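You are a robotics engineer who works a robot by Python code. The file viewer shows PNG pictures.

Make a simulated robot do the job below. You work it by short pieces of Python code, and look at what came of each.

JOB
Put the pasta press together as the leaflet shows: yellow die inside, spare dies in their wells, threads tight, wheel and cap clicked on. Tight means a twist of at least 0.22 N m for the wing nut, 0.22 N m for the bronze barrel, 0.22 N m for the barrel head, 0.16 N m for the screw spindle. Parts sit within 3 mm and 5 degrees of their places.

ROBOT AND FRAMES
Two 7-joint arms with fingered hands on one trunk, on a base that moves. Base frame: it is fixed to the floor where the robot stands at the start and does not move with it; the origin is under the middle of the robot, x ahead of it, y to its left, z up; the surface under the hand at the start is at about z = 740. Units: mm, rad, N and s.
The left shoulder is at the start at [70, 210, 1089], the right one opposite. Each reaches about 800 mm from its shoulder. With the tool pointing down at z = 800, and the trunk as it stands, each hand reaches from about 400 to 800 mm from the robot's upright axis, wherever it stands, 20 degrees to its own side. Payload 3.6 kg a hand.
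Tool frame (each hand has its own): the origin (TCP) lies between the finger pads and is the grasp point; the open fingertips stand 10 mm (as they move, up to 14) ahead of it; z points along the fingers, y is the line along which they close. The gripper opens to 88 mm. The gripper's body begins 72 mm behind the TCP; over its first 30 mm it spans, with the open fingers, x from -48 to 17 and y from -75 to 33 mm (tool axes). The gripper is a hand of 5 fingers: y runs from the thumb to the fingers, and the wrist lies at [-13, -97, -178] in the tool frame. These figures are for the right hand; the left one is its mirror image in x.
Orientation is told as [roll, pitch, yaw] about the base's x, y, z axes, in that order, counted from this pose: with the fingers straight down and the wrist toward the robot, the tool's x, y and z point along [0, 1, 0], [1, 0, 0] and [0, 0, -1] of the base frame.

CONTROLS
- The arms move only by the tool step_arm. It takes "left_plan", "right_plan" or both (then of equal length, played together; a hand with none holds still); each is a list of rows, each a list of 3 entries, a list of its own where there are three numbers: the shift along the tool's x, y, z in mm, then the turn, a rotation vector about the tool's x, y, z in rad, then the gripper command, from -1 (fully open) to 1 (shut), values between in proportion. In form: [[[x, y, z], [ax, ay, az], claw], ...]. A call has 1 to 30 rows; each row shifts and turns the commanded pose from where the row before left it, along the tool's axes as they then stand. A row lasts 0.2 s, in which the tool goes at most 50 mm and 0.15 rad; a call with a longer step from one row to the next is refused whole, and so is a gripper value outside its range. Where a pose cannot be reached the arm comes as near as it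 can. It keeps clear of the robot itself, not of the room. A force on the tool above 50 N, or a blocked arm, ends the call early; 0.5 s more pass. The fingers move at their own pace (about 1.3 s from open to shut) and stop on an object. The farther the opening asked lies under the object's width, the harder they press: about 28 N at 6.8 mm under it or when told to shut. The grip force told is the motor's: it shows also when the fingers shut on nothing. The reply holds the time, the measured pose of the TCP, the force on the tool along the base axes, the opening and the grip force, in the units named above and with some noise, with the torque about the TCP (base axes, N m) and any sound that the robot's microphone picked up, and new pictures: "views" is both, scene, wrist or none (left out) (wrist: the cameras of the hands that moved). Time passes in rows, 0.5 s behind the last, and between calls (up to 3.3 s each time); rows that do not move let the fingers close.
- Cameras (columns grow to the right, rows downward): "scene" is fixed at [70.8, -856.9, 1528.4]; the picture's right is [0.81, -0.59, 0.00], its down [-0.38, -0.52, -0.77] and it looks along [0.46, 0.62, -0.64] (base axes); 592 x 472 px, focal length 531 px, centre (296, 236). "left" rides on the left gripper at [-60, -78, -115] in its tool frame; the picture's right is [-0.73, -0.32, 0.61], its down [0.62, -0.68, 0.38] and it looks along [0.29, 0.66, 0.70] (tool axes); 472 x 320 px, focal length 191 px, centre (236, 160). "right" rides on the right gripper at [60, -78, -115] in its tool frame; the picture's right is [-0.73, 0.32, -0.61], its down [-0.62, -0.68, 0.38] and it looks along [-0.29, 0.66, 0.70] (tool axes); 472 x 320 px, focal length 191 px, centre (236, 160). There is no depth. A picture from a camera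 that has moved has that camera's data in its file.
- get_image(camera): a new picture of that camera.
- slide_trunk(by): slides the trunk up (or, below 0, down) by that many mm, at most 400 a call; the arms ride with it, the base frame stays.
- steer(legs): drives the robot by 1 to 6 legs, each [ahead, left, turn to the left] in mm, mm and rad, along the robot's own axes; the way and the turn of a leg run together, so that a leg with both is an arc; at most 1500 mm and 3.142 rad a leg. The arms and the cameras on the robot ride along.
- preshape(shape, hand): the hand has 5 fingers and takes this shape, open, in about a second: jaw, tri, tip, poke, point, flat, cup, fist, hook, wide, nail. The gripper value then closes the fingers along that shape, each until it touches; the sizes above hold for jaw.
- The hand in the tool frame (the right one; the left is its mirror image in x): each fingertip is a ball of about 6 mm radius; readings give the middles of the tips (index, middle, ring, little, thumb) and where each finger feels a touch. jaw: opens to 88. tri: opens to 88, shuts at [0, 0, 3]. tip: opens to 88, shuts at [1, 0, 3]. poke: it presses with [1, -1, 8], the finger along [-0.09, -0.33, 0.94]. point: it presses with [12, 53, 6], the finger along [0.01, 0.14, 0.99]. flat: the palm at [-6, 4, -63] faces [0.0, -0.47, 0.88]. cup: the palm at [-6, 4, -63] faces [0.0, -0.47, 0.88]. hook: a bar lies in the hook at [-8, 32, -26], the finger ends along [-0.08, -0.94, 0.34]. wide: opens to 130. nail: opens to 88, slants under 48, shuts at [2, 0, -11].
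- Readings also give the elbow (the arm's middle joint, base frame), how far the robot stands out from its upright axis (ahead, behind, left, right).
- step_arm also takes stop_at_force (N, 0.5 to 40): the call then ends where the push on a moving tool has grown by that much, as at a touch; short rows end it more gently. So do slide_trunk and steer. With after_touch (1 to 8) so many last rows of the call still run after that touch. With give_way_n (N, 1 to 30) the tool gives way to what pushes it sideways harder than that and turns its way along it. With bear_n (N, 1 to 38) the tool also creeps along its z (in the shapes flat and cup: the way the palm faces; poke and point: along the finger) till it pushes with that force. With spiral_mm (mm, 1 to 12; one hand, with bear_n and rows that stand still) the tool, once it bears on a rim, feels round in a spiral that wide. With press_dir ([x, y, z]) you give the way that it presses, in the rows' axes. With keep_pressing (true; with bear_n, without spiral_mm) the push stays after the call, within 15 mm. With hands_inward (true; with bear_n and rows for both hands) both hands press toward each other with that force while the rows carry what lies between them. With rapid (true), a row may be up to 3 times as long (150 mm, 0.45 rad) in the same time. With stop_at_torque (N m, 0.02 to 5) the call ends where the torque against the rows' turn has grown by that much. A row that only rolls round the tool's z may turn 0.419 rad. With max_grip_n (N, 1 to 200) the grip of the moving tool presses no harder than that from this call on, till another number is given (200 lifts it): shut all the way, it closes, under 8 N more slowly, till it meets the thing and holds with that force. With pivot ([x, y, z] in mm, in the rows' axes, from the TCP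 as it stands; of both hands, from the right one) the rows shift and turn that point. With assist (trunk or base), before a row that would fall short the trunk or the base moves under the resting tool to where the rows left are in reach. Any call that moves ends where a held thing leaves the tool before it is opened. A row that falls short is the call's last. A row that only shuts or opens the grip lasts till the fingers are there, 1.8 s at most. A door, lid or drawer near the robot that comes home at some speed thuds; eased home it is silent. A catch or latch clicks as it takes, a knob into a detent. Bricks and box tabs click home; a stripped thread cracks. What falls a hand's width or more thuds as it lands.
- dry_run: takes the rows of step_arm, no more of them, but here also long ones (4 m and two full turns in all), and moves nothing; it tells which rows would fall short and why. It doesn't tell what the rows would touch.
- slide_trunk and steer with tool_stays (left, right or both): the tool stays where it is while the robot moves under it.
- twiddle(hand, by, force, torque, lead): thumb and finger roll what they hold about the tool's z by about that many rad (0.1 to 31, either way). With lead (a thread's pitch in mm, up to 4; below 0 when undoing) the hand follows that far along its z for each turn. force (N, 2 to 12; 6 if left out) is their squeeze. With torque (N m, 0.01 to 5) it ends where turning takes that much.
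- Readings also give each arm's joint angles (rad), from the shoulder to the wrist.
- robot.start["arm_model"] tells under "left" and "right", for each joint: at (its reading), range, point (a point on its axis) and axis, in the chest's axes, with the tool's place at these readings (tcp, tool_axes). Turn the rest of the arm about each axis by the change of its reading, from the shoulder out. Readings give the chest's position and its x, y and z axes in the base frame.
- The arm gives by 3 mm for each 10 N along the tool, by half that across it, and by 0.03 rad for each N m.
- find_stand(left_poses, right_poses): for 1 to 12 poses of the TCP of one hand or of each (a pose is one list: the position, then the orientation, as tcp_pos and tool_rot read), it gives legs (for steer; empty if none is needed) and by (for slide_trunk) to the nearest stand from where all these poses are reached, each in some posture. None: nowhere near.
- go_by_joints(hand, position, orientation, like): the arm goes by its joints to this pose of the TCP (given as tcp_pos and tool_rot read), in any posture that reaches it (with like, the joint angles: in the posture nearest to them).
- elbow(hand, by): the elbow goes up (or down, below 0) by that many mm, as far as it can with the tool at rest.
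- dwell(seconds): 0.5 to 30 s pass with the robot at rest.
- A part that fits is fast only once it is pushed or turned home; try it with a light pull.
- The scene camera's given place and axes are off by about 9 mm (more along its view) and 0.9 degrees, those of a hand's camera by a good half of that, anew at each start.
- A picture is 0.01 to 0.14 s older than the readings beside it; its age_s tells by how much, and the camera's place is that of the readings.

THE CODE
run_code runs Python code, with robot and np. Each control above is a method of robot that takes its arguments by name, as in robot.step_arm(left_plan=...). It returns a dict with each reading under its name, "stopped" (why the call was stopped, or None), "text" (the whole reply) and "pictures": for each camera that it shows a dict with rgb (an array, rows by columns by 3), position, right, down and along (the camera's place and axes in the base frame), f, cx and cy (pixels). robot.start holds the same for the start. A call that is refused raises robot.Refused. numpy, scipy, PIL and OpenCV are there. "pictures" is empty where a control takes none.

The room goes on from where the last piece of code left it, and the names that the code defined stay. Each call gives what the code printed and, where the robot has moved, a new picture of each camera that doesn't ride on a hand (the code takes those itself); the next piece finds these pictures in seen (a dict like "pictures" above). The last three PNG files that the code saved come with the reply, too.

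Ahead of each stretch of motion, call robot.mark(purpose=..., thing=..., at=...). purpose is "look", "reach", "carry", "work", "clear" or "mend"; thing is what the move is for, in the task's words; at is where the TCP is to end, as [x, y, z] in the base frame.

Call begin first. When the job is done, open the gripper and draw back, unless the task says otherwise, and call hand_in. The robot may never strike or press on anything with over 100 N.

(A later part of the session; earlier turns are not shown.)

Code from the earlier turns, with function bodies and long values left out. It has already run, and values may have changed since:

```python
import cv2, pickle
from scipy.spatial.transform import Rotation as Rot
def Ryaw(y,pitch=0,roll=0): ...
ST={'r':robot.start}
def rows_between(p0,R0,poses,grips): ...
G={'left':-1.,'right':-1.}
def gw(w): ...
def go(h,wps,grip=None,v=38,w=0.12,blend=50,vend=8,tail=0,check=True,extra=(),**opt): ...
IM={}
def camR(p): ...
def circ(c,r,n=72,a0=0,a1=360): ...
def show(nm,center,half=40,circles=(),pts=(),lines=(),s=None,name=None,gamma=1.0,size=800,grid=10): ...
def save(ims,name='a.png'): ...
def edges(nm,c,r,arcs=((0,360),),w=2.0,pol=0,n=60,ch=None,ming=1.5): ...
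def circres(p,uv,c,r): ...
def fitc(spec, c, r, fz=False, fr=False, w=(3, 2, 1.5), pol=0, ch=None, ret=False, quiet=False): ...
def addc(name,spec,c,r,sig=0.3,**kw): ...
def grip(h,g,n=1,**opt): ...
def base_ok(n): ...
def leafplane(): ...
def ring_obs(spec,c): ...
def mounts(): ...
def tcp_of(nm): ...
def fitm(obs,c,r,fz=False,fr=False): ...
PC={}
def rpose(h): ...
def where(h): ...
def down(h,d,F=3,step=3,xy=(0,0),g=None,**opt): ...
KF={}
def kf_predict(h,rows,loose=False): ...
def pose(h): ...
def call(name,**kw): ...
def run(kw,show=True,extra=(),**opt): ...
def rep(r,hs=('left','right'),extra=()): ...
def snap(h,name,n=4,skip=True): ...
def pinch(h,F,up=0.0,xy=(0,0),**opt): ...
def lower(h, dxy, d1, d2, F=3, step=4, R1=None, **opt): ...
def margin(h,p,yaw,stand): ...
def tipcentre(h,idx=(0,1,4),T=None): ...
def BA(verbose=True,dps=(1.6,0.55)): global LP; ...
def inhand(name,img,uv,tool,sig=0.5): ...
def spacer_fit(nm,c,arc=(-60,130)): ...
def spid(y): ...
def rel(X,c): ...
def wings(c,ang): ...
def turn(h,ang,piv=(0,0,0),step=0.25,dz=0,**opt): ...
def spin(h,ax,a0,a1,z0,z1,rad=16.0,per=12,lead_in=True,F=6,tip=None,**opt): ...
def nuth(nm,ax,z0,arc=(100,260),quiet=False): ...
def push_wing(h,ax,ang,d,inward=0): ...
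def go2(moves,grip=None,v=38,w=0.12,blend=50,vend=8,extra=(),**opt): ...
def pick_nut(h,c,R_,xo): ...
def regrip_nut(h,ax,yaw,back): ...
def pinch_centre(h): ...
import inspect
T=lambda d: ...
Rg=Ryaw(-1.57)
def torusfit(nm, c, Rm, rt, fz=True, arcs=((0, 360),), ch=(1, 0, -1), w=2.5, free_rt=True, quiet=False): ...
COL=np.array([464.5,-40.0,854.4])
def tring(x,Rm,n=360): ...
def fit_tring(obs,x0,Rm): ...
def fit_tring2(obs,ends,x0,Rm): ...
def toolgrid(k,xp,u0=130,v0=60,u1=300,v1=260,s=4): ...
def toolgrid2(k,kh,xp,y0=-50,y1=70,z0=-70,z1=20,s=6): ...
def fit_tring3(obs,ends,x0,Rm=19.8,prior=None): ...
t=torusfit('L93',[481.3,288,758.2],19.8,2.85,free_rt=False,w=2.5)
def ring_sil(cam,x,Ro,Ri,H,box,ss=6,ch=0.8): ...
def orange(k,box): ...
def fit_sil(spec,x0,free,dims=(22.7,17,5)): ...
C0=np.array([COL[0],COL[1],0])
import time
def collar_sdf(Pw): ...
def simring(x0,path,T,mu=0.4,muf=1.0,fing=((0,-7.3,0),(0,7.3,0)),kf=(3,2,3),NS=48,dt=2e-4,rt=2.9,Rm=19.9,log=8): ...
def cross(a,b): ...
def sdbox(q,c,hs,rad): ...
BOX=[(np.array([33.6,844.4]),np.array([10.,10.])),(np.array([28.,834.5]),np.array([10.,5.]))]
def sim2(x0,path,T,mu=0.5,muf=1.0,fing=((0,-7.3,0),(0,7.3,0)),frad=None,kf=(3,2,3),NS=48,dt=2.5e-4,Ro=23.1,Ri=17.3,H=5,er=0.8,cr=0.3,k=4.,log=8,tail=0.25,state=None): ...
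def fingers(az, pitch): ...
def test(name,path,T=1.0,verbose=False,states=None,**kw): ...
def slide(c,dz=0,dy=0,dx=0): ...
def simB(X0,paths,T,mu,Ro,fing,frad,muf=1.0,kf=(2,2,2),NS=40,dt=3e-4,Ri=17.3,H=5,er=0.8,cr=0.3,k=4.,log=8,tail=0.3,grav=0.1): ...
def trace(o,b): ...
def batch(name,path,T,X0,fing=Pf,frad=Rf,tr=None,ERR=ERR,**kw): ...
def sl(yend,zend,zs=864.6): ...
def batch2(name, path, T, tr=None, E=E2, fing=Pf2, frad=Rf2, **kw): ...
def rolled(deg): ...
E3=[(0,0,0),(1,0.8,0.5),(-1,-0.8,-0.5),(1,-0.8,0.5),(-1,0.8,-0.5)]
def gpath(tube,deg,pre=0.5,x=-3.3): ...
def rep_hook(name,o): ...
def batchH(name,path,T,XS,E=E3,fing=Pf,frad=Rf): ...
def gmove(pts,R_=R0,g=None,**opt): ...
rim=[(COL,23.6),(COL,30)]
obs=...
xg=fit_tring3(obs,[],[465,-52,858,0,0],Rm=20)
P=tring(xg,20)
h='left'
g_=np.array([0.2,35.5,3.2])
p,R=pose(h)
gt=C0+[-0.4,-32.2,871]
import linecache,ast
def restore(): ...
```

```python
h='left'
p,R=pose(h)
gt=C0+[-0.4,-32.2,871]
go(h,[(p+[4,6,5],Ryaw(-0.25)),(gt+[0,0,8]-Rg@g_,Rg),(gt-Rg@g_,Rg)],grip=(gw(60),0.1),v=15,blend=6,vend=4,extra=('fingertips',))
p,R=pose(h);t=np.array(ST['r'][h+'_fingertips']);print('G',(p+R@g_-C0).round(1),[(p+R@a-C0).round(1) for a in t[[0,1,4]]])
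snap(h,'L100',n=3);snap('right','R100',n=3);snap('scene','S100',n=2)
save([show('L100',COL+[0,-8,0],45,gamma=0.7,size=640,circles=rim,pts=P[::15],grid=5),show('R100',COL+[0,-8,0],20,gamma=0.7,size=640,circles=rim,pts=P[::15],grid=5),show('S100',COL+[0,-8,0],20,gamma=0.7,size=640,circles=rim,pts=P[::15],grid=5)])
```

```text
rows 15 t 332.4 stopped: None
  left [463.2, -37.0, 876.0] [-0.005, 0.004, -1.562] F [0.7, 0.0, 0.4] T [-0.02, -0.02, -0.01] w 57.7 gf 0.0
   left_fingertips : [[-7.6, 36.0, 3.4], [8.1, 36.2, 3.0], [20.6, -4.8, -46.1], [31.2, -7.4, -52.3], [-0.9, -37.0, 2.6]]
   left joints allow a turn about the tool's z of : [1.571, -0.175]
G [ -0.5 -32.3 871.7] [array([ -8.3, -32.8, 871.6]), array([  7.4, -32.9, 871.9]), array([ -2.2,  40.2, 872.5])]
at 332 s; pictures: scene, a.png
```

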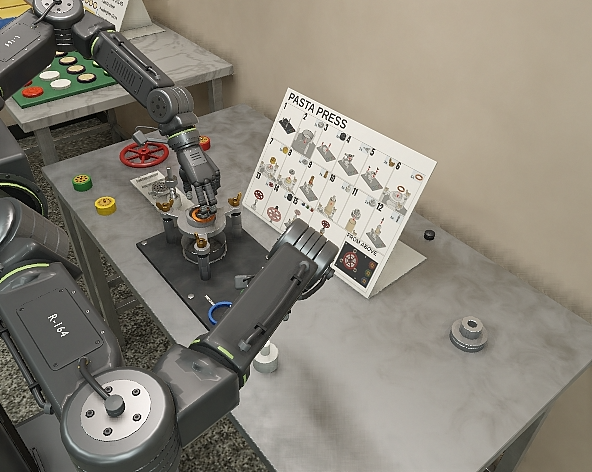

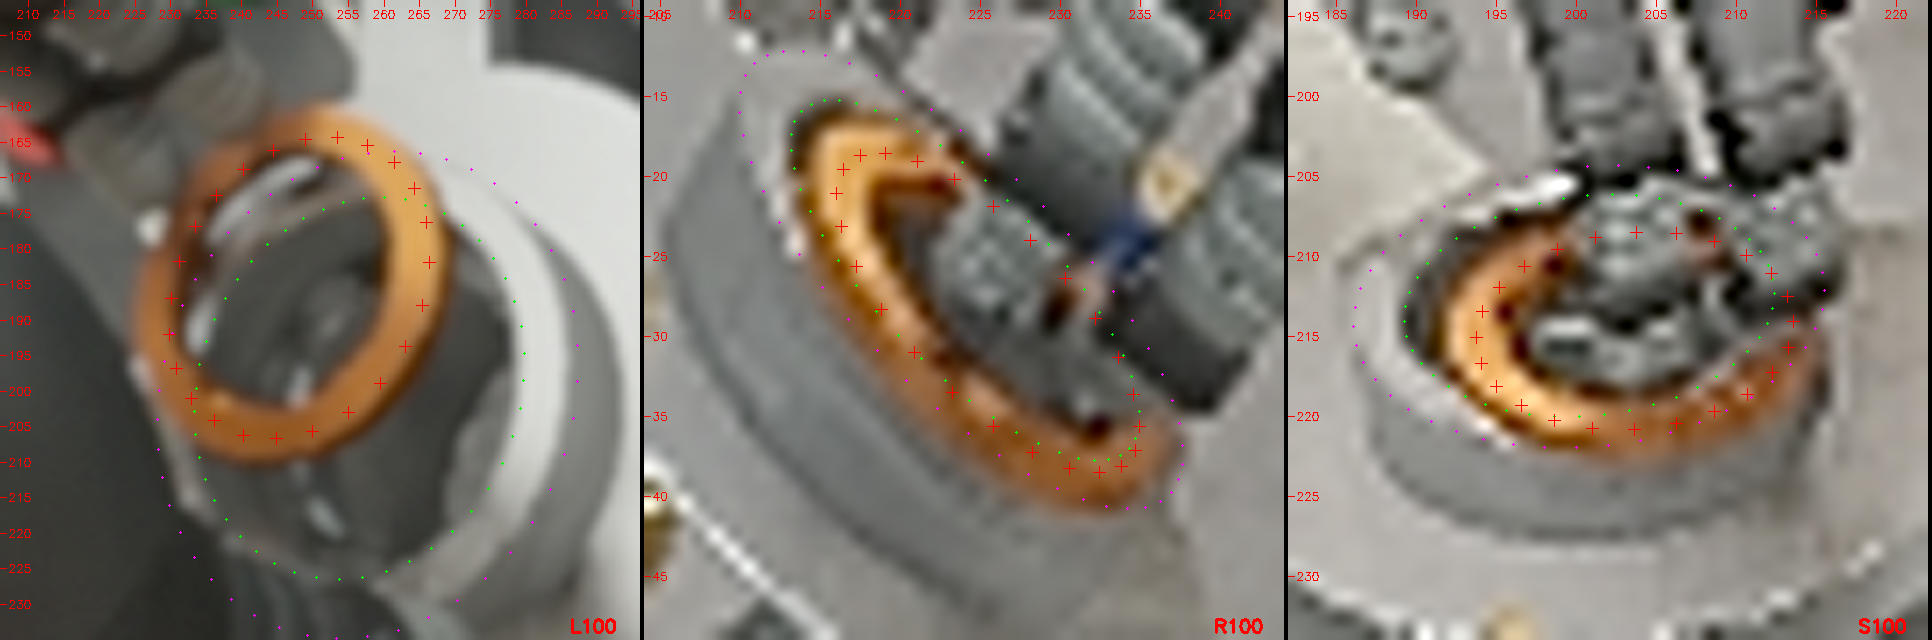

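```python
b1=(220,156,274,214);m1=np.ones((58,54));cv2.fillPoly(m1,[(np.array([(220,156),(244,156),(243,164),(236,168),(231,176),(220,178)])-b1[:2]).astype(np.int32)],0)
xh,c_=fit_sil({'L100':(b1,m1,0.9)},np.r_[464,-53.4,857,0,0],[0,1,5,6],(23.6,16.4,5.6));print(xh,c_)
b2=(210,13,240,44);m2=np.ones((31,30));cv2.fillPoly(m2,[(np.array([(222,13),(240,13),(240,34),(233,34),(224,22)])-b2[:2]).astype(np.int32)],0)
xh2,c_=fit_sil({'L100':(b1,m1,0.9),'R100':(b2,m2,0.8)},np.r_[464,-53.4,857,0,0],[0,1,2,5,6],(23.6,16.4,5.6));print(xh2,c_)
ci=fitc({'L100':[(90,215)]},COL,23.6,fz=True,fr=True,w=(2,1.5))
co=fitc({'L100':[(140,230)]},COL,30,fz=True,fr=True,w=(2,1.5))
save([show('L100',COL+[0,-5,0],42,gamma=0.8,size=1000,circles=[(ci[:3],23.6),(ci[:3],30),(xh[:3]+[0,0,2.5],22.7),(xh[:3]+[0,0,2.5],17.3)],grid=5)])
```

```text
[465.93 -55.57 857.     0.     0.    23.73  16.41   5.6 ] 18.990953410439385
[465.08 -54.38 858.75   0.     0.    23.49  16.21   5.6 ] 24.817458618434348
circle [464.99 -40.11 854.4   23.6 ] n 18 med 0.18
circle [465.12 -41.6  854.4   30.  ] n 13 med 0.16
at 332 s; pictures: a.png
```

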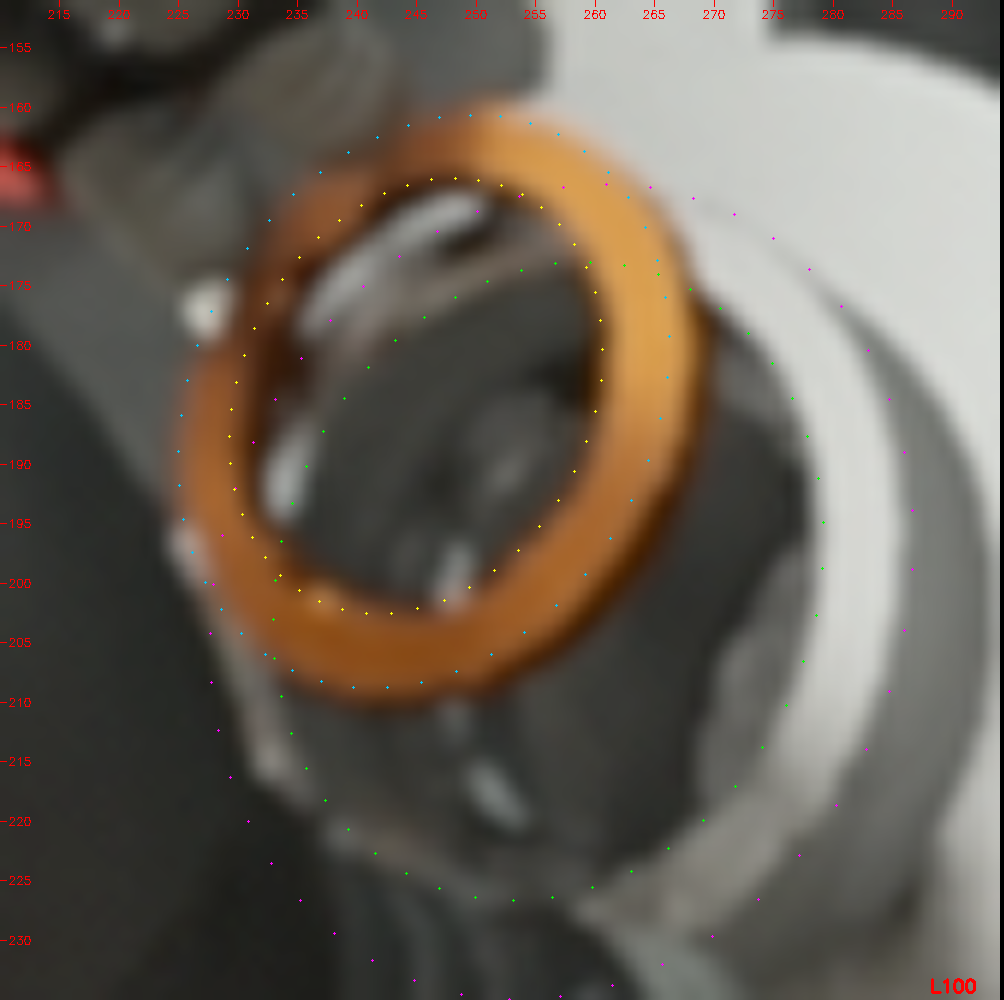

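```python
def samecam(src,dst):
    for kk in('position','right','down','along'):IM[dst][kk]=IM[src][kk].copy()
    IM[dst].pop('R',None)
# the right hand has stood still: give all its pictures one mean pose
ks=[k for k in IM if k[0]=='R' and k[1:].isdigit() and int(k[1:])>=66]
pm=np.mean([IM[k]['position'] for k in ks],0);Rm_=Rot.from_matrix(np.array([camR(IM[k]) for k in ks])).mean().as_matrix()
for k in ks:
    IM[k]['position']=pm.copy();IM[k]['right'],IM[k]['down'],IM[k]['along']=Rm_.T;IM[k].pop('R',None)
RPOSE=(pm,Rm_)
cr=fitc({'R67':None,'R66':None},COL,23.6,fz=True,w=(1.5,1.2))
cr2=fitc({'R67':None,'R66':None},COL,23.6,fr=True,w=(1.5,1.2))
cb=fitc({'R67':[(170,330)]},[464.5,-40,838],30,fz=True,fr=True,w=(1.5,1.2))
ci=fitm({'L100':[(272,177.7),(276.5,185),(278.3,195),(277,206),(273,215),(268,221),(236.2,190),(238.5,182.5),(246,176.7),(255,173),(233.6,205),(234.3,213),(238,219.5)]},COL,23.6,fz=True)
co=fitm({'L100':[(278,174),(283.5,184),(285.5,196),(284.5,207),(280,218),(274.5,226)]},COL,30,fz=True,fr=True)
for z in (857,858,859):
    a,_=fit_sil({'L100':(b1,m1,0.9)},np.r_[465,-54,z,0,0],[0,1,5,6],(23.6,16.4,5.6));b,_=fit_sil({'R100':(b2,m2,0.8)},np.r_[465,-54,z,0,0],[0,1],(23.5,16.3,5.6))
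    print(z,'L',(a[:2]-ci[:2]).round(2),'R',(b[:2]-cr[:2]).round(2),a[5:7].round(1))
save([show('R67',COL,18,gamma=0.9,size=800,circles=[(cr[:3],cr[3]),(cr[:3],30),(cb[:3],30)],grid=5),show('L100',COL+[0,-5,0],42,gamma=0.6,size=800,circles=[(ci[:3],ci[3]),(ci[:3],30)],grid=5)])
```

```text
circle [464.45 -40.71 854.4   23.43] n 112 med 0.23
circle [465.27 -38.06 853.28  23.6 ] n 112 med 0.23
circle [464.1  -41.39 838.    30.  ] n 25 med 0.1
circle [465.16 -40.45 854.4   23.7 ] [-0.3  0.1  0.6  0.3 -0.1 -0.5  0.8 -1.1 -0.1 -0.   1.  -0.  -0.1]
circle [465.76 -40.13 854.4   30.  ] [-0.6  0.1  0.4  0.1  0.1 -0.5]
857 L [  0.76 -15.13] R [ 0.33 -9.84] [23.7 16.4]
858 L [  0.34 -14.43] R [ -0.3  -12.07] [23.6 16.3]
859 L [ -0.09 -13.74] R [ -1.1  -14.23] [23.4 16.2]
at 332 s; pictures: a.png
```

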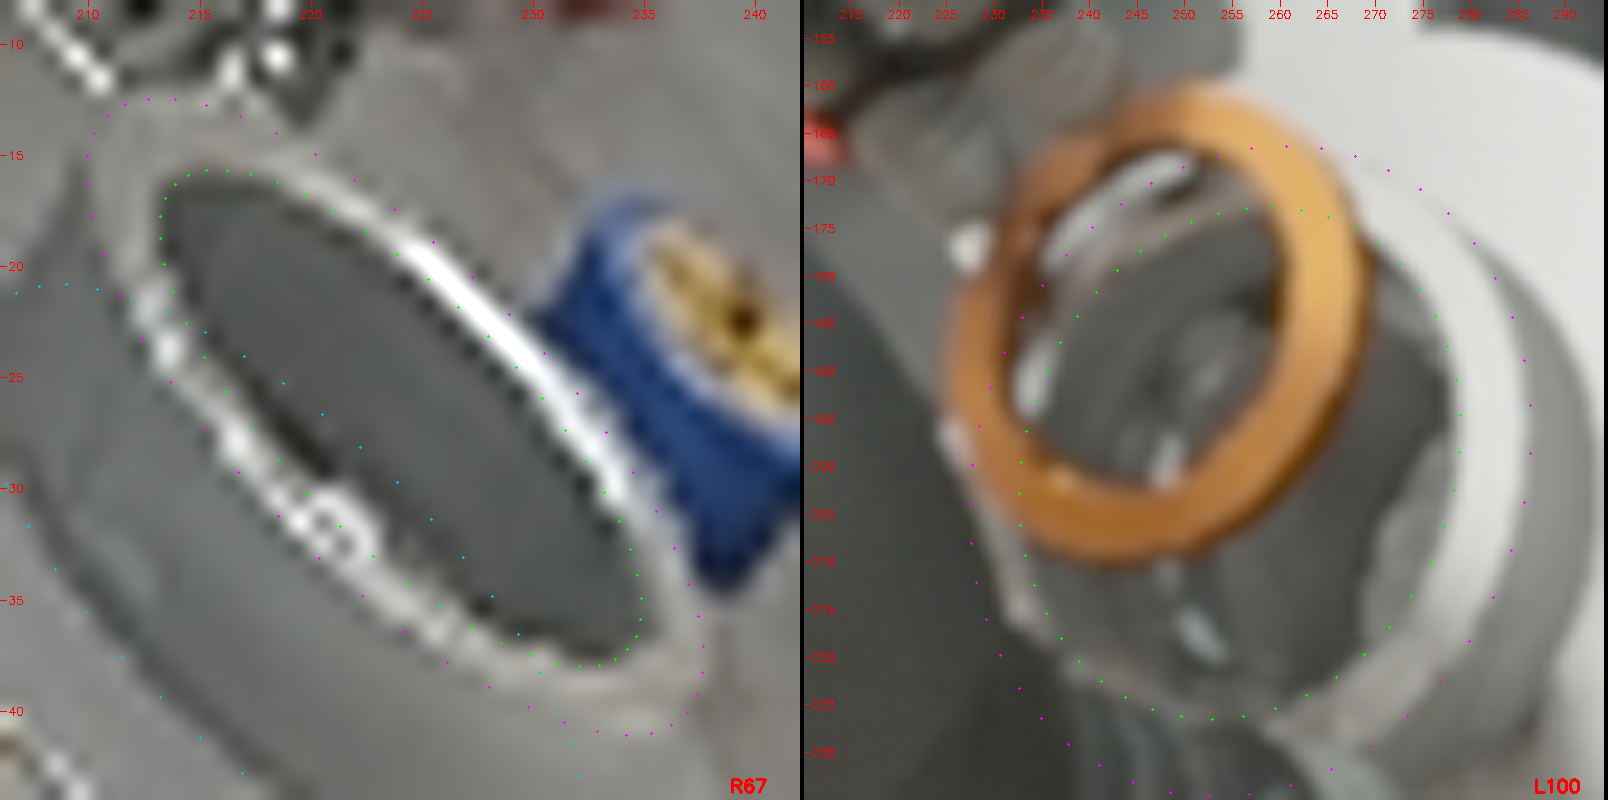

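```python
h='left'
r=down(h,7,2,0.9,xy=(1.0,1.1))
r=call('dwell',seconds=0.5);print(r['left_mean force'],r.get('left_touch'),r['left_fingertips'][:2])
p,R=pose(h);print('G',(p+R@g_-C0).round(1))
snap(h,'L101',n=3);snap('right','R101',n=3)
def rfix(k):
    IM[k]['position']=RPOSE[0].copy();IM[k]['right'],IM[k]['down'],IM[k]['along']=RPOSE[1].T;IM[k].pop('R',None)
rfix('R101')
P=tring(np.r_[464.9,-54.2,858.8,0,0],20)
save([show('L101',COL+[0,-8,0],42,gamma=0.7,size=800,circles=rim,pts=P[::15],grid=5),show('R101',COL+[0,-8,0],20,gamma=0.7,size=800,circles=rim,pts=P[::15],grid=5)])
```

```text
rows 8 t 334.3 stopped: None
  left [463.8, -34.8, 866.1] [-0.005, 0.004, -1.56] F [-0.5, -1.2, 0.3] T [0.0, -0.02, -0.03] w 58.0 gf 0.1
   left joints allow a turn about the tool's z of : [1.571, -0.175]
[-0.01, -0.31, -0.21] None [[-7.6, 36.0, 3.4], [8.1, 36.2, 3.0]]
G [  0.3 -30.6 864.2]
at 335 s; pictures: scene, a.png
```

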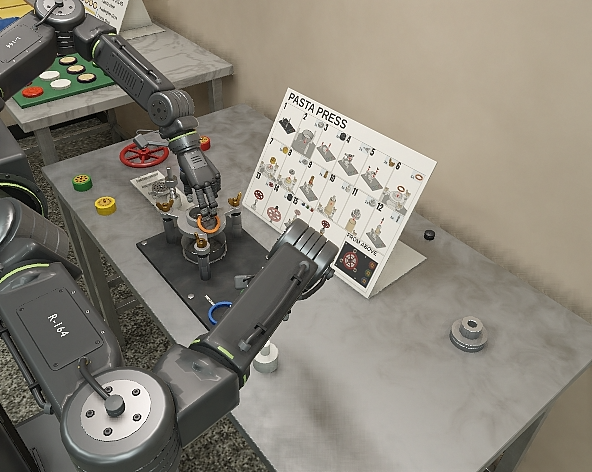

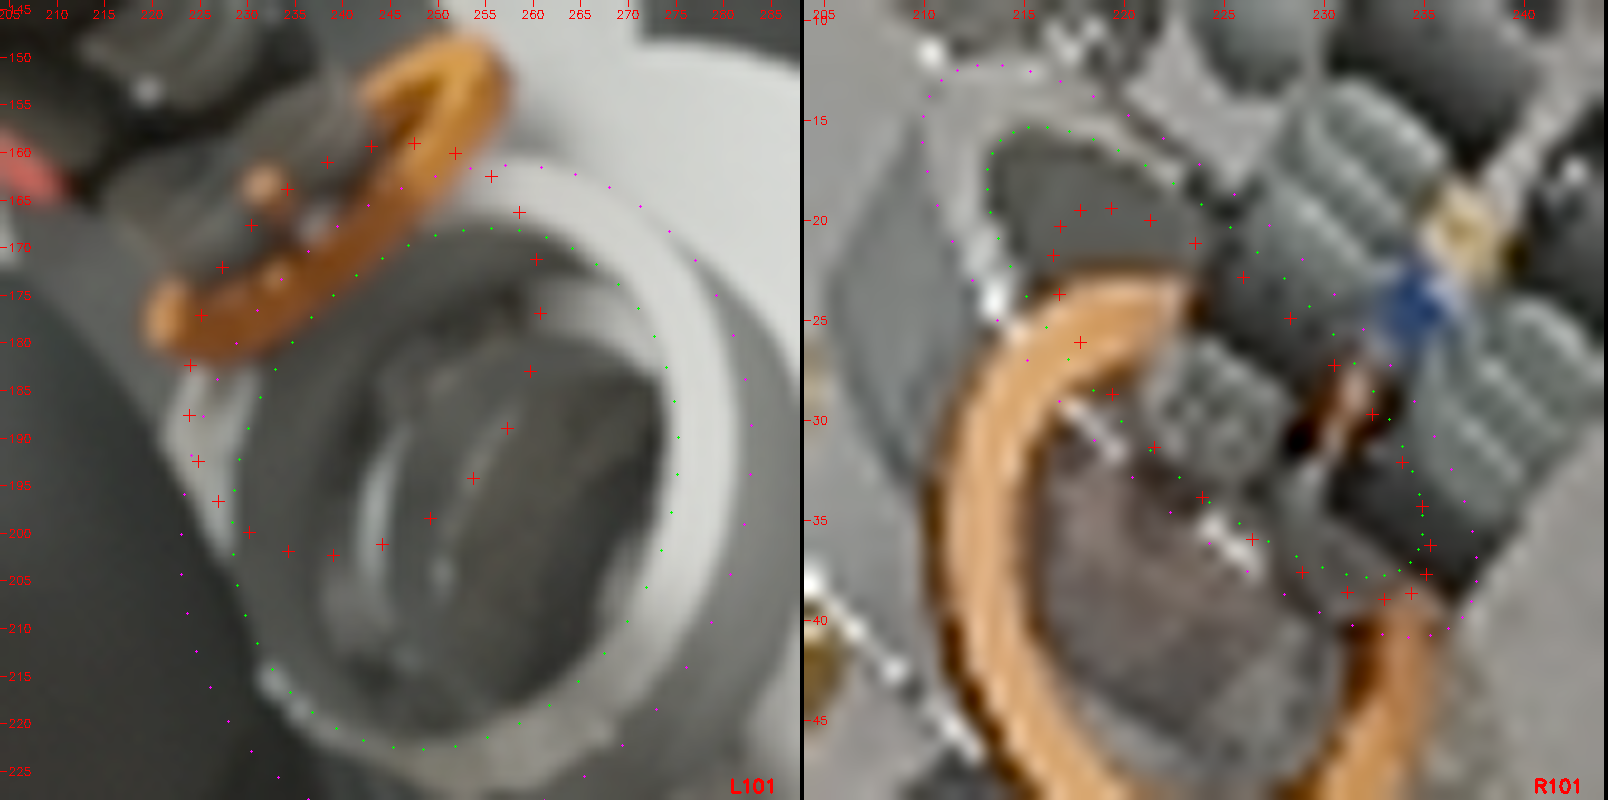

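```python
snap('scene','S101',n=3)
c0=COL+[0,-35,0]
save([show('L101',c0,45,gamma=0.7,size=640,grid=5),show('R101',c0,28,gamma=0.7,size=640,grid=5),show('S101',c0,24,gamma=0.7,size=640,grid=5)])
```

```text
at 335 s; pictures: a.png
```

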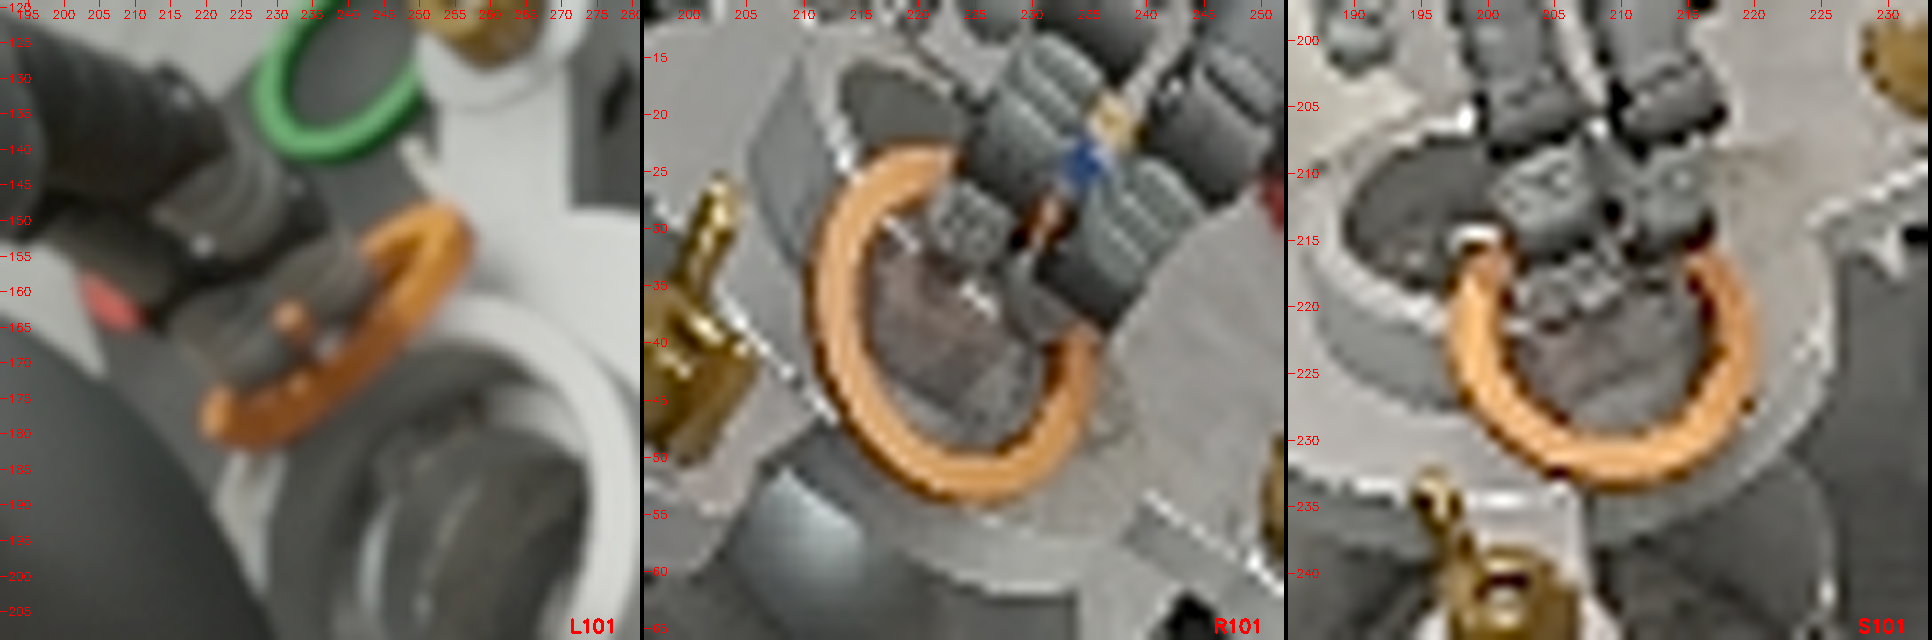

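```python
obs={'L101':[(244,153.5),(252,150.3),(254.5,154),(249,161.5),(241,170),(233,177),(226,180),(221.5,178.5),(222,175),(232,163.5)],'R101':[(221.5,24.7),(217,25.5),(213.7,30),(212.8,37),(214.5,44),(219,49.5),(225,52),(230,50),(233,45),(234,41),(231.5,28.7)],'S101':[(200,217),(199,222),(201,228),(205,231),(210,232),(215,230),(218.3,225),(218,219)]}
xi=fit_tring3(obs,[],[464,-75,855,1.0,0],Rm=20);P=tring(xi,20)
disc=[(np.array([464.5,-40,838]),48)]
save([show('L101',c0,45,gamma=0.7,size=640,pts=P[::15],circles=disc),show('R101',c0,28,gamma=0.7,size=640,pts=P[::15],circles=disc),show('S101',c0,24,gamma=0.7,size=640,pts=P[::15],circles=disc)])
p,R=pose('left');print([(p+R@np.array(a)-C0).round(1) for a in ST['r']['left_fingertips']])
dd=fitc({'R67':[(250,330)],'L82':[(170,280)],'L87':[(200,330)],'L89':[(200,330)]},[464.5,-40,838],48,w=(4,2,1.5))
```

```text
[0.3 0.4 0.2 0.3 0.  0.7 0.7 0.6 0.5 0.1 0.1 0.9 0.8 0.  0.4 0.5 0.5 0.7 0.1 0.2 0.4 0.9 0.8 0.5 0.1 0.3 0.7 0.9 0.6]
centre [ -0.69 -33.99 853.04] normal [ 0.11 -0.89  0.45] tilt 63 hi [ -1.78 -25.13 870.94] lo [  0.4  -42.85 835.14]
[array([ -7.5, -31.1, 864. ]), array([  8.2, -31.2, 864.3]), array([ 20.5,   9.8, 913.5]), array([ 31.1,  12.4, 919.7]), array([ -1.5,  41.9, 865. ])]
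circle [464.3  -38.94 838.77  49.85] n 59 med 0.18
at 335 s; pictures: a.png
```

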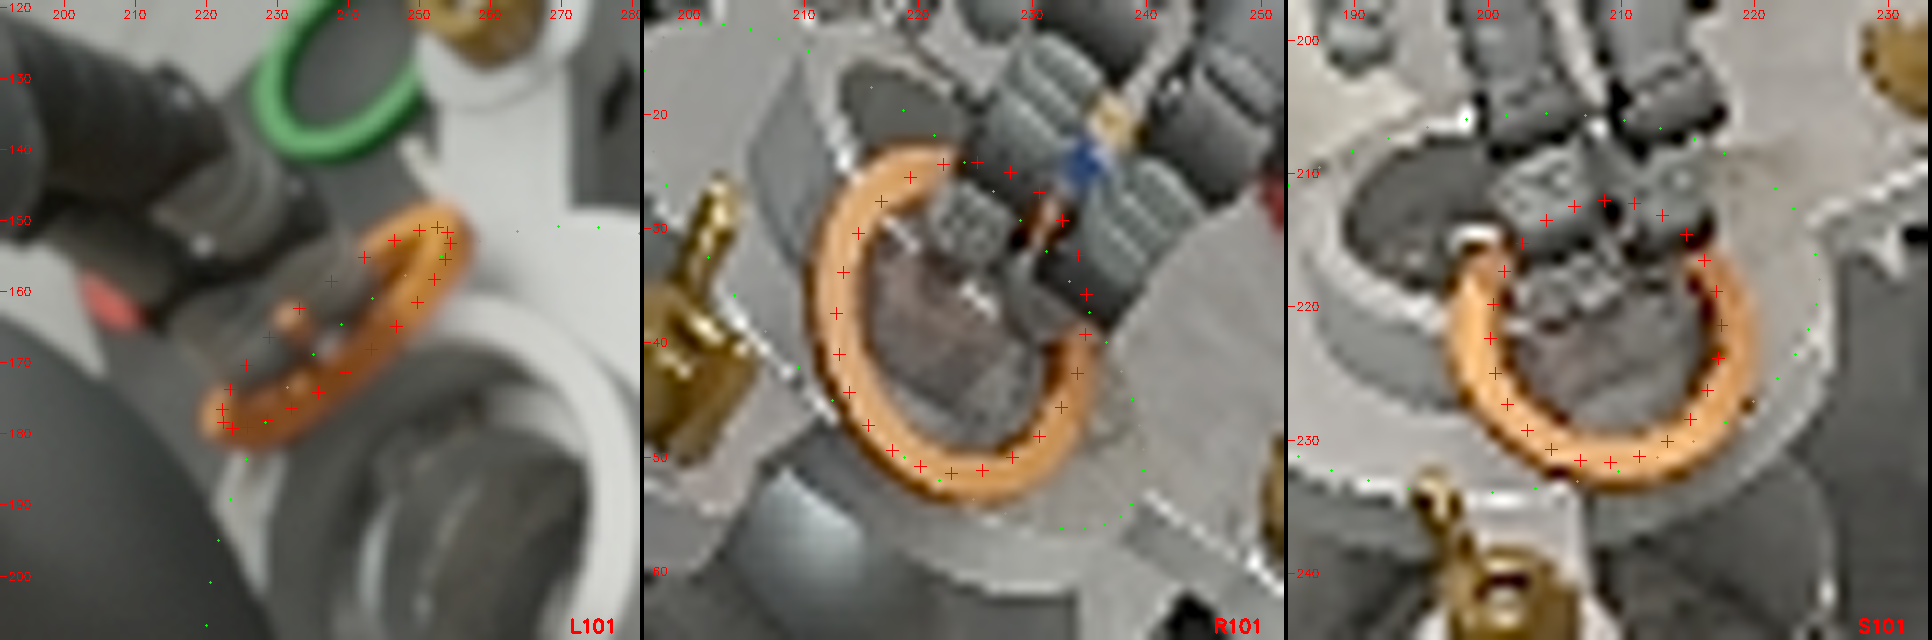

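```python
src=inspect.getsource(simB).replace("np.array([26.8,844.4]),np.array([3.2,10.])","np.array([26.8,845.7]),np.array([3.2,10.])").replace("H=5,er=0.8,cr=0.3","H=5.7,er=0.8,cr=0.8").replace("-0.002*vn","-0.008*vn").replace("def simB(","def simC(").replace("grav=0.1)","grav=0.1,W0=None)").replace("w=np.zeros((Bn,3))","w=np.zeros((Bn,3)) if W0 is None else np.array(W0,float)")
exec(src);BOX[1]=(np.array([34.,834.7]),np.array([16.,5.]))
def fingers(az,pitch):
    d=np.array([np.cos(az),np.sin(az),0]);s=np.array([-d[1],d[0],0]);P=[];Rr=[]
    dirn=lambda a:-d*np.sin(np.radians(a-pitch))+np.array([0,0,np.cos(np.radians(a-pitch))])
    dip=12*dirn(42)
    for sg in(-1,1):
        for q,r_ in((0*d,6.2),(dip*.5,6.6),(dip,7.2),(dip+6*dirn(15),7.2),(dip+12*dirn(15),7.3),(dip+18*dirn(15),7.4)):P.append(q+sg*7.4*s);Rr.append(r_)
    return np.array(P),np.array(Rr),d
PAR=[(0.3,22.6),(0.5,22.6),(0.8,22.5),(0.35,23.0),(0.7,22.9),(0.5,23.1)]
def summ(name,o,t0):
    ok=(o[0]<6)&(o[1][:,2]<845.5);print(name,'ok %d/%d'%(ok.sum(),len(ok)),'(%.0f s)'%(time.time()-t0));f=lambda a:a.round().astype(int).reshape(len(PAR),-1).tolist()
    print('  tilt',f(o[0]));print('  z   ',f(o[1][:,2]-842.5));print('  Fmax',f(o[2]))
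def batchC(name,pth,T,X0,fing,frad,E=E3,tr=None,**kw):
    cases=[(p_,e) for p_ in PAR for e in E];t0=time.time()
    o=simC([X0]*len(cases),[np.array(pth,float)+e for p_,e in cases],T,[p_[0] for p_,e in cases],[p_[1] for p_,e in cases],fing,frad,**kw);summ(name,o,t0)
    if tr is not None:trace(o,tr)
    return o
# level drops: offset and spin at release
D=[((0,0),0),((0.7,0),0),((1.4,0),0),((2.1,0),0),((0,0),2),((0,0),4),((1,0),-3),((1,0),3)]
cases=[(p_,d) for p_ in PAR for d in D];t0=time.time()
o=simC([[d[0][0],d[0][1],865,0,0] for p_,d in cases],[[(0,0,950),(0,0,950)]]*len(cases),0.3,[p_[0] for p_,d in cases],[p_[1] for p_,d in cases],[[0,0,0]],[6.],grav=0.294,W0=[[0,d[1],0] for p_,d in cases],tail=0.3,dt=1.5e-4);summ('drop',o,t0)
XF=np.r_[0,-16,858.6,0,0]
for pitch,zt in ((20,845),(20,840),(0,848)):
    Pf3,Rf3,_=fingers(np.pi/2,pitch)
    pth=[(0,-11,864),(0,-8,860),(0,-5,855),(0,-2,(855+zt)/2),(0,2,zt),(0,6,zt),(0,9,zt),(0,11,zt),(0,11,zt),(0,6,zt),(0,3,zt+6),(0,3,868)]
    o=batchC('pull p%d z%d'%(pitch,zt),pth,2.2,XF,Pf3,Rf3,tr=5,log=12)
```

```text
drop ok 2/48 (6 s)
  tilt [[0, 5, 49, 39, 61, 36, 39, 46], [0, 30, 27, 48, 57, 39, 39, 87], [0, 63, 45, 30, 58, 50, 30, 38], [0, 31, 87, 29, 36, 36, 67, 45], [0, 82, 44, 28, 26, 57, 44, 26], [0, 47, 48, 33, 25, 0, 57, 33]]
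  z    [[87, 2, 9, 8, 10, 8, 8, 8], [87, 8, 8, 9, 9, 8, 8, 10], [87, 10, 8, 7, 15, 9, 7, 7], [87, 9, 11, 9, 9, 9, 11, 9], [87, 11, 9, 9, 9, 10, 8, 9], [87, 9, 9, 9, 9, 0, 10, 9]]
  Fmax [[0, 0, 0, 0, 0, 0, 0, 0], [0, 0, 0, 0, 0, 0, 0, 0], [0, 0, 0, 0, 0, 0, 0, 0], [0, 0, 0, 0, 0, 0, 0, 0], [0, 0, 0, 0, 0, 0, 0, 0], [0, 0, 0, 0, 0, 0, 0, 0]]
pull p20 z845 ok 0/30 (14 s)
  tilt [[39, 33, 39, 37, 35], [45, 39, 48, 37, 39], [63, 50, 44, 41, 59], [47, 41, 36, 64, 54], [46, 50, 44, 41, 45], [47, 70, 62, 42, 70]]
  z    [[8, 8, 8, 8, 8], [8, 8, 9, 8, 8], [10, 8, 8, 8, 9], [9, 9, 9, 11, 10], [9, 9, 9, 9, 9], [9, 12, 11, 9, 12]]
  Fmax [[9, 8, 12, 9, 8], [8, 8, 11, 10, 8], [4, 6, 11, 8, 6], [11, 12, 16, 13, 12], [10, 9, 14, 13, 12], [12, 10, 16, 13, 12]]
   G [  0.   -7.9 859.8] tilt   0 az   89 c [  0.  -16.  858.5] F [0. 0. 0.]
   G [  0.   -4.8 854.6] tilt  28 az   90 c [  0.  -11.5 859.6] F [-0.  0. -0.]
   G [  0.   -1.5 849.4] tilt  47 az   90 c [ -0.   -5.6 856.9] F [0. 0. 0.]
   G [  0.    2.6 845. ] tilt  61 az   90 c [ -0.   -2.7 852. ] F [ 0.   1.  -0.9]
   G [  0.    6.6 845. ] tilt  62 az   90 c [ -0.    0.8 852.7] F [ 0.   3.4 -2.5]
   G [  0.    9.5 845. ] tilt  66 az   90 c [  0.    2.7 853.4] F [ 0.   6.4 -3.6]
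   G [  0.  11. 845.] tilt  69 az   90 c [  0.    3.5 853.8] F [-0.   7.1 -4.3]
   G [  0.    9.4 845. ] tilt  66 az   90 c [ -0.    2.6 853.4] F [-0.   3.1 -3.4]
   G [  0.    4.9 847.2] tilt  59 az   90 c [ -0.   -1.3 852.3] F [0. 0. 0.]
   G [  0.    3.  857.9] tilt  45 az   90 c [ -0.   -3.3 850.9] F [0. 0. 0.]
   G [  0.   3. 868.] tilt  45 az   90 c [ -0.   -3.3 850.9] F [0. 0. 0.]
   G [  0.   3. 868.] tilt  45 az   90 c [ -0.   -3.3 850.9] F [0. 0. 0.]
pull p20 z840 ok 0/30 (13 s)
  tilt [[44, 27, 26, 24, 43], [42, 50, 40, 42, 36], [45, 48, 45, 46, 53], [42, 43, 28, 42, 41], [46, 58, 46, 52, 39], [48, 31, 44, 55, 50]]
  z    [[8, 8, 8, 8, 8], [6, 9, 7, 6, 8], [7, 8, 8, 8, 7], [10, 10, 9, 8, 9], [9, 9, 8, 10, 9], [9, 9, 8, 10, 9]]
  Fmax [[29, 20, 25, 19, 26], [29, 19, 28, 24, 27], [29, 17, 28, 24, 27], [30, 23, 26, 27, 31], [31, 20, 31, 27, 29], [31, 20, 31, 25, 30]]
   G [  0.   -7.9 859.8] tilt   0 az   89 c [  0.  -16.  858.5] F [0. 0. 0.]
   G [  0.   -4.8 854.4] tilt  29 az   90 c [  0.  -11.4 859.6] F [-0.   0.1 -0.1]
   G [  0.   -1.5 846.6] tilt  53 az   90 c [ -0.   -4.8 854.4] F [0. 0. 0.]
   G [  0.    2.6 840. ] tilt  48 az   90 c [  0.   -3.6 849.4] F [-0.   5.7 -6.7]
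   G [  0.    6.6 840. ] tilt  42 az   90 c [  0.   -3.2 848.6] F [-0.3 13.5 -7.1]
   G [  0.    9.5 840. ] tilt  42 az   91 c [  0.1  -2.4 848.6] F [-0.4 22.8 -8.4]
   G [  0.  11. 840.] tilt  43 az   91 c [  0.1  -1.8 848.8] F [-0.4 27.5 -9.2]
   G [  0.    9.4 840. ] tilt  41 az   91 c [  0.1  -2.4 848.5] F [-0.4 19.  -9. ]
   G [  0.    4.9 842.2] tilt  42 az   91 c [  0.1  -2.7 848.9] F [-0.4  6.1 -1. ]
   G [  0.   3. 855.] tilt  42 az   91 c [  0.1  -3.3 848.9] F [0. 0. 0.]
   G [  0.   3. 868.] tilt  42 az   91 c [  0.1  -3.3 848.9] F [0. 0. 0.]
   G [  0.   3. 868.] tilt  42 az   91 c [  0.1  -3.3 848.9] F [0. 0. 0.]
pull p0 z848 ok 0/30 (14 s)
  tilt [[26, 47, 37, 26, 25], [43, 32, 24, 35, 30], [44, 34, 26, 23, 30], [29, 30, 71, 80, 28], [35, 34, 40, 40, 32], [30, 35, 20, 38, 31]]
  z    [[8, 8, -76, 8, 8], [8, 8, 8, 8, 8], [8, 8, 7, 7, 8], [9, 9, 25, 19, 9], [9, 9, 9, 9, 9], [9, 9, 16, 15, 9]]
  Fmax [[8, 8, 5, 6, 12], [3, 8, 8, 6, 8], [3, 9, 8, 6, 11], [10, 11, 7, 4, 12], [4, 10, 9, 7, 13], [10, 11, 7, 8, 13]]
   G [  0.   -7.9 859.8] tilt   0 az   89 c [  0.  -16.  858.5] F [0. 0. 0.]
   G [  0.   -4.8 854.7] tilt  27 az   90 c [ -0.  -11.5 859.6] F [0. 0. 0.]
   G [  0.   -1.5 851.1] tilt  34 az   90 c [ -0.   -7.8 857.5] F [ 0.   0.6 -2.5]
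   G [  0.    2.6 848. ] tilt  34 az   89 c [ -0.   -3.4 854. ] F [0.1 0.  0. ]
   G [  0.    6.6 848. ] tilt  48 az   89 c [  0.1  -3.2 851.2] F [0. 0. 0.]
   G [  0.    9.5 848. ] tilt  46 az   90 c [  0.1  -3.3 851.1] F [-0.  0. -0.]
   G [  0.  11. 848.] tilt  45 az   91 c [  0.1  -3.3 851.1] F [ 0. -0. -0.]
   G [  0.    9.4 848. ] tilt  46 az   90 c [  0.1  -3.3 851.1] F [-0. -0. -0.]
   G [  0.    4.9 850.2] tilt  45 az   91 c [  0.1  -3.3 851.1] F [0. 0. 0.]
   G [  0.    3.  859.7] tilt  43 az   92 c [  0.1  -3.2 850.8] F [0. 0. 0.]
   G [  0.   3. 868.] tilt  43 az   92 c [  0.1  -3.2 850.8] F [0. 0. 0.]
   G [  0.   3. 868.] tilt  43 az   92 c [  0.1  -3.2 850.8] F [0. 0. 0.]
at 335 s; pictures: none, as the robot has not moved
```

```python
src2=src.replace("def simC(","def simD(").replace("def con(pen,N,vr,S,mu,k):","def con(pen,N,vr,S,mu,k,dm=0.004):").replace("-0.008*vn","-dm*vn").replace("ft=-k*.7*S;","ft=-(np.asarray(k)[...,None]*.7*S+np.asarray(dm)[...,None]*0.5*(vr-vn[...,None]*N));")
src2=src2.replace("j=bi[ii];f=con(np.maximum(er-d,0),up(gq,cx,sy),v[j]+cross(w[j],rr[ii]),Sb,mu[j],k)","j=bi[ii];na=np.maximum(1,np.bincount(j,d<er,Bn))[j];f=con(np.maximum(er-d,0),up(gq,cx,sy),v[j]+cross(w[j],rr[ii]),Sb,mu[j],k/na**0.6,DM/na**0.85)")
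exec(src2)
D=[((0,0),0),((0.6,0),0),((1.0,0),0),((1.4,0),0),((2.0,0),0),((0,0),1.5),((0,0),3),((0,0),5),((0.8,0),-2),((0.8,0),2)]
cases=[(p_,d) for p_ in PAR for d in D]
for DM,k_,z0 in ((0.03,10,865),(0.03,10,861),(0.015,3,865)):
    t0=time.time()
    o=simD([[d[0][0],d[0][1],z0,0,0] for p_,d in cases],[[(0,0,950),(0,0,950)]]*len(cases),0.3,[p_[0] for p_,d in cases],[p_[1] for p_,d in cases],[[0,0,0]],[6.],grav=0.294,k=k_,W0=[[0,d[1],0] for p_,d in cases],tail=0.3,dt=1.5e-4);summ('drop %s'%((DM,k_,z0),),o,t0)
```

```text
drop (0.03, 10, 865) ok 56/60 (19 s)
  tilt [[0, 0, 0, 0, 0, 0, 0, 0, 0, 0], [0, 0, 0, 0, 0, 0, 0, 0, 0, 0], [0, 0, 0, 0, 20, 0, 0, 0, 0, 0], [0, 0, 0, 0, 26, 0, 0, 0, 0, 0], [0, 0, 0, 0, 27, 0, 0, 0, 0, 0], [0, 0, 0, 0, 33, 0, 0, 0, 0, 0]]
  z    [[0, 0, 0, 0, 0, 0, 0, 0, 0, 0], [0, 0, 0, 0, 0, 0, 0, 0, 0, 0], [0, 0, 0, 0, 7, 0, 0, 0, 0, 0], [0, 0, 0, 0, 9, 0, 0, 0, 0, 0], [0, 0, 0, 0, 9, 0, 0, 0, 0, 0], [0, 0, 0, 0, 9, 0, 0, 0, 0, 0]]
  Fmax [[0, 0, 0, 0, 0, 0, 0, 0, 0, 0], [0, 0, 0, 0, 0, 0, 0, 0, 0, 0], [0, 0, 0, 0, 0, 0, 0, 0, 0, 0], [0, 0, 0, 0, 0, 0, 0, 0, 0, 0], [0, 0, 0, 0, 0, 0, 0, 0, 0, 0], [0, 0, 0, 0, 0, 0, 0, 0, 0, 0]]
drop (0.03, 10, 861) ok 57/60 (18 s)
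  tilt [[0, 0, 0, 0, 0, 0, 0, 0, 0, 0], [0, 0, 0, 0, 0, 0, 0, 0, 0, 0], [0, 0, 0, 0, 21, 0, 0, 0, 0, 0], [0, 0, 0, 0, 0, 0, 0, 0, 0, 0], [0, 0, 0, 0, 29, 0, 0, 0, 0, 0], [0, 0, 0, 0, 33, 0, 0, 0, 0, 0]]
  z    [[0, 0, 0, 0, 0, 0, 0, 0, 0, 0], [0, 0, 0, 0, 0, 0, 0, 0, 0, 0], [0, 0, 0, 0, 7, 0, 0, 0, 0, 0], [0, 0, 0, 0, 0, 0, 0, 0, 0, 0], [0, 0, 0, 0, 9, 0, 0, 0, 0, 0], [0, 0, 0, 0, 9, 0, 0, 0, 0, 0]]
  Fmax [[0, 0, 0, 0, 0, 0, 0, 0, 0, 0], [0, 0, 0, 0, 0, 0, 0, 0, 0, 0], [0, 0, 0, 0, 0, 0, 0, 0, 0, 0], [0, 0, 0, 0, 0, 0, 0, 0, 0, 0], [0, 0, 0, 0, 0, 0, 0, 0, 0, 0], [0, 0, 0, 0, 0, 0, 0, 0, 0, 0]]
drop (0.015, 3, 865) ok 57/60 (18 s)
  tilt [[0, 0, 0, 0, 0, 0, 0, 0, 0, 0], [0, 0, 0, 0, 0, 0, 0, 0, 0, 0], [0, 0, 0, 0, 19, 0, 0, 0, 0, 0], [0, 0, 0, 0, 0, 0, 0, 0, 0, 0], [0, 0, 0, 0, 27, 0, 0, 0, 0, 0], [0, 0, 0, 0, 30, 0, 0, 0, 0, 0]]
  z    [[0, 0, 0, 0, 0, 0, 0, 0, 0, 0], [0, 0, 0, 0, 0, 0, 0, 0, 0, 0], [0, 0, 0, 0, 7, 0, 0, 0, 0, 0], [0, 0, 0, 0, 0, 0, 0, 0, 0, 0], [0, 0, 0, 0, 8, 0, 0, 0, 0, 0], [0, 0, 0, 0, 9, 0, 0, 0, 0, 0]]
  Fmax [[0, 0, 0, 0, 0, 0, 0, 0, 0, 0], [0, 0, 0, 0, 0, 0, 0, 0, 0, 0], [0, 0, 0, 0, 0, 0, 0, 0, 0, 0], [0, 0, 0, 0, 0, 0, 0, 0, 0, 0], [0, 0, 0, 0, 0, 0, 0, 0, 0, 0], [0, 0, 0, 0, 0, 0, 0, 0, 0, 0]]
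at 335 s; pictures: none, as the robot has not moved
```

```python
h='left'
robot.mark(purpose='mend',thing='orange gasket',at=[464.6,-62,870])
p,R=pose(h);f0=p+R@np.array([0.2,36,3.2]);N=10;poses=[];gs=[]
for i in range(1,N+1):
    s=i/N;w=60*(1-max(0,(i-1)/(N-1)));Ri=Rg@Rot.from_rotvec([0.16*np.sin(np.pi*min(1,s*1.05))**0.7*(s<0.95)+0.05*s,0,0]).as_matrix()
    poses.append((f0+[0,4.5*min(1,s*4),2.5*s]-Ri@np.array([0.2,6+w/2,3.2]),Ri));gs.append(gw(w))
r=run({h+'_plan':rows_between(p,R,poses,gs)+[[[0,0,0],[0,0,0],1]]},extra=('fingertips',),max_grip_n=5)
where(h)
snap(h,'L102',n=2);snap('right','R102',n=2);rfix('R102');snap('scene','S102',n=2)
c0=COL+[0,-30,10]
save([show('L102',c0,45,gamma=0.7,size=640,grid=5),show('R102',c0,28,gamma=0.7,size=640,grid=5),show('S102',c0,24,gamma=0.7,size=640,grid=5)])
```

```text
rows 11 t 337.6 stopped: None
  left [464.0, -59.9, 869.0] [0.0, 0.046, -1.571] F [-0.4, 0.8, 0.9] T [-0.02, 0.03, -0.01] w 1.6 gf 5.4
   left_fingertips : [[-7.2, 4.4, 4.7], [8.5, 5.7, 2.1], [20.9, -6.0, -47.1], [31.5, -7.0, -53.0], [-0.1, -10.3, 3.1]]
   left_touch : [[-9.0, 0.9, 5.6], [9.8, 2.8, 6.2], None, None, [-0.8, -7.2, 5.0]]
   left joints allow a turn about the tool's z of : [1.396, -0.175]
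  > left [464.46 -60.36 869.51] [    0.46    48.5  -1570.36]
at 338 s; pictures: scene, a.png
```

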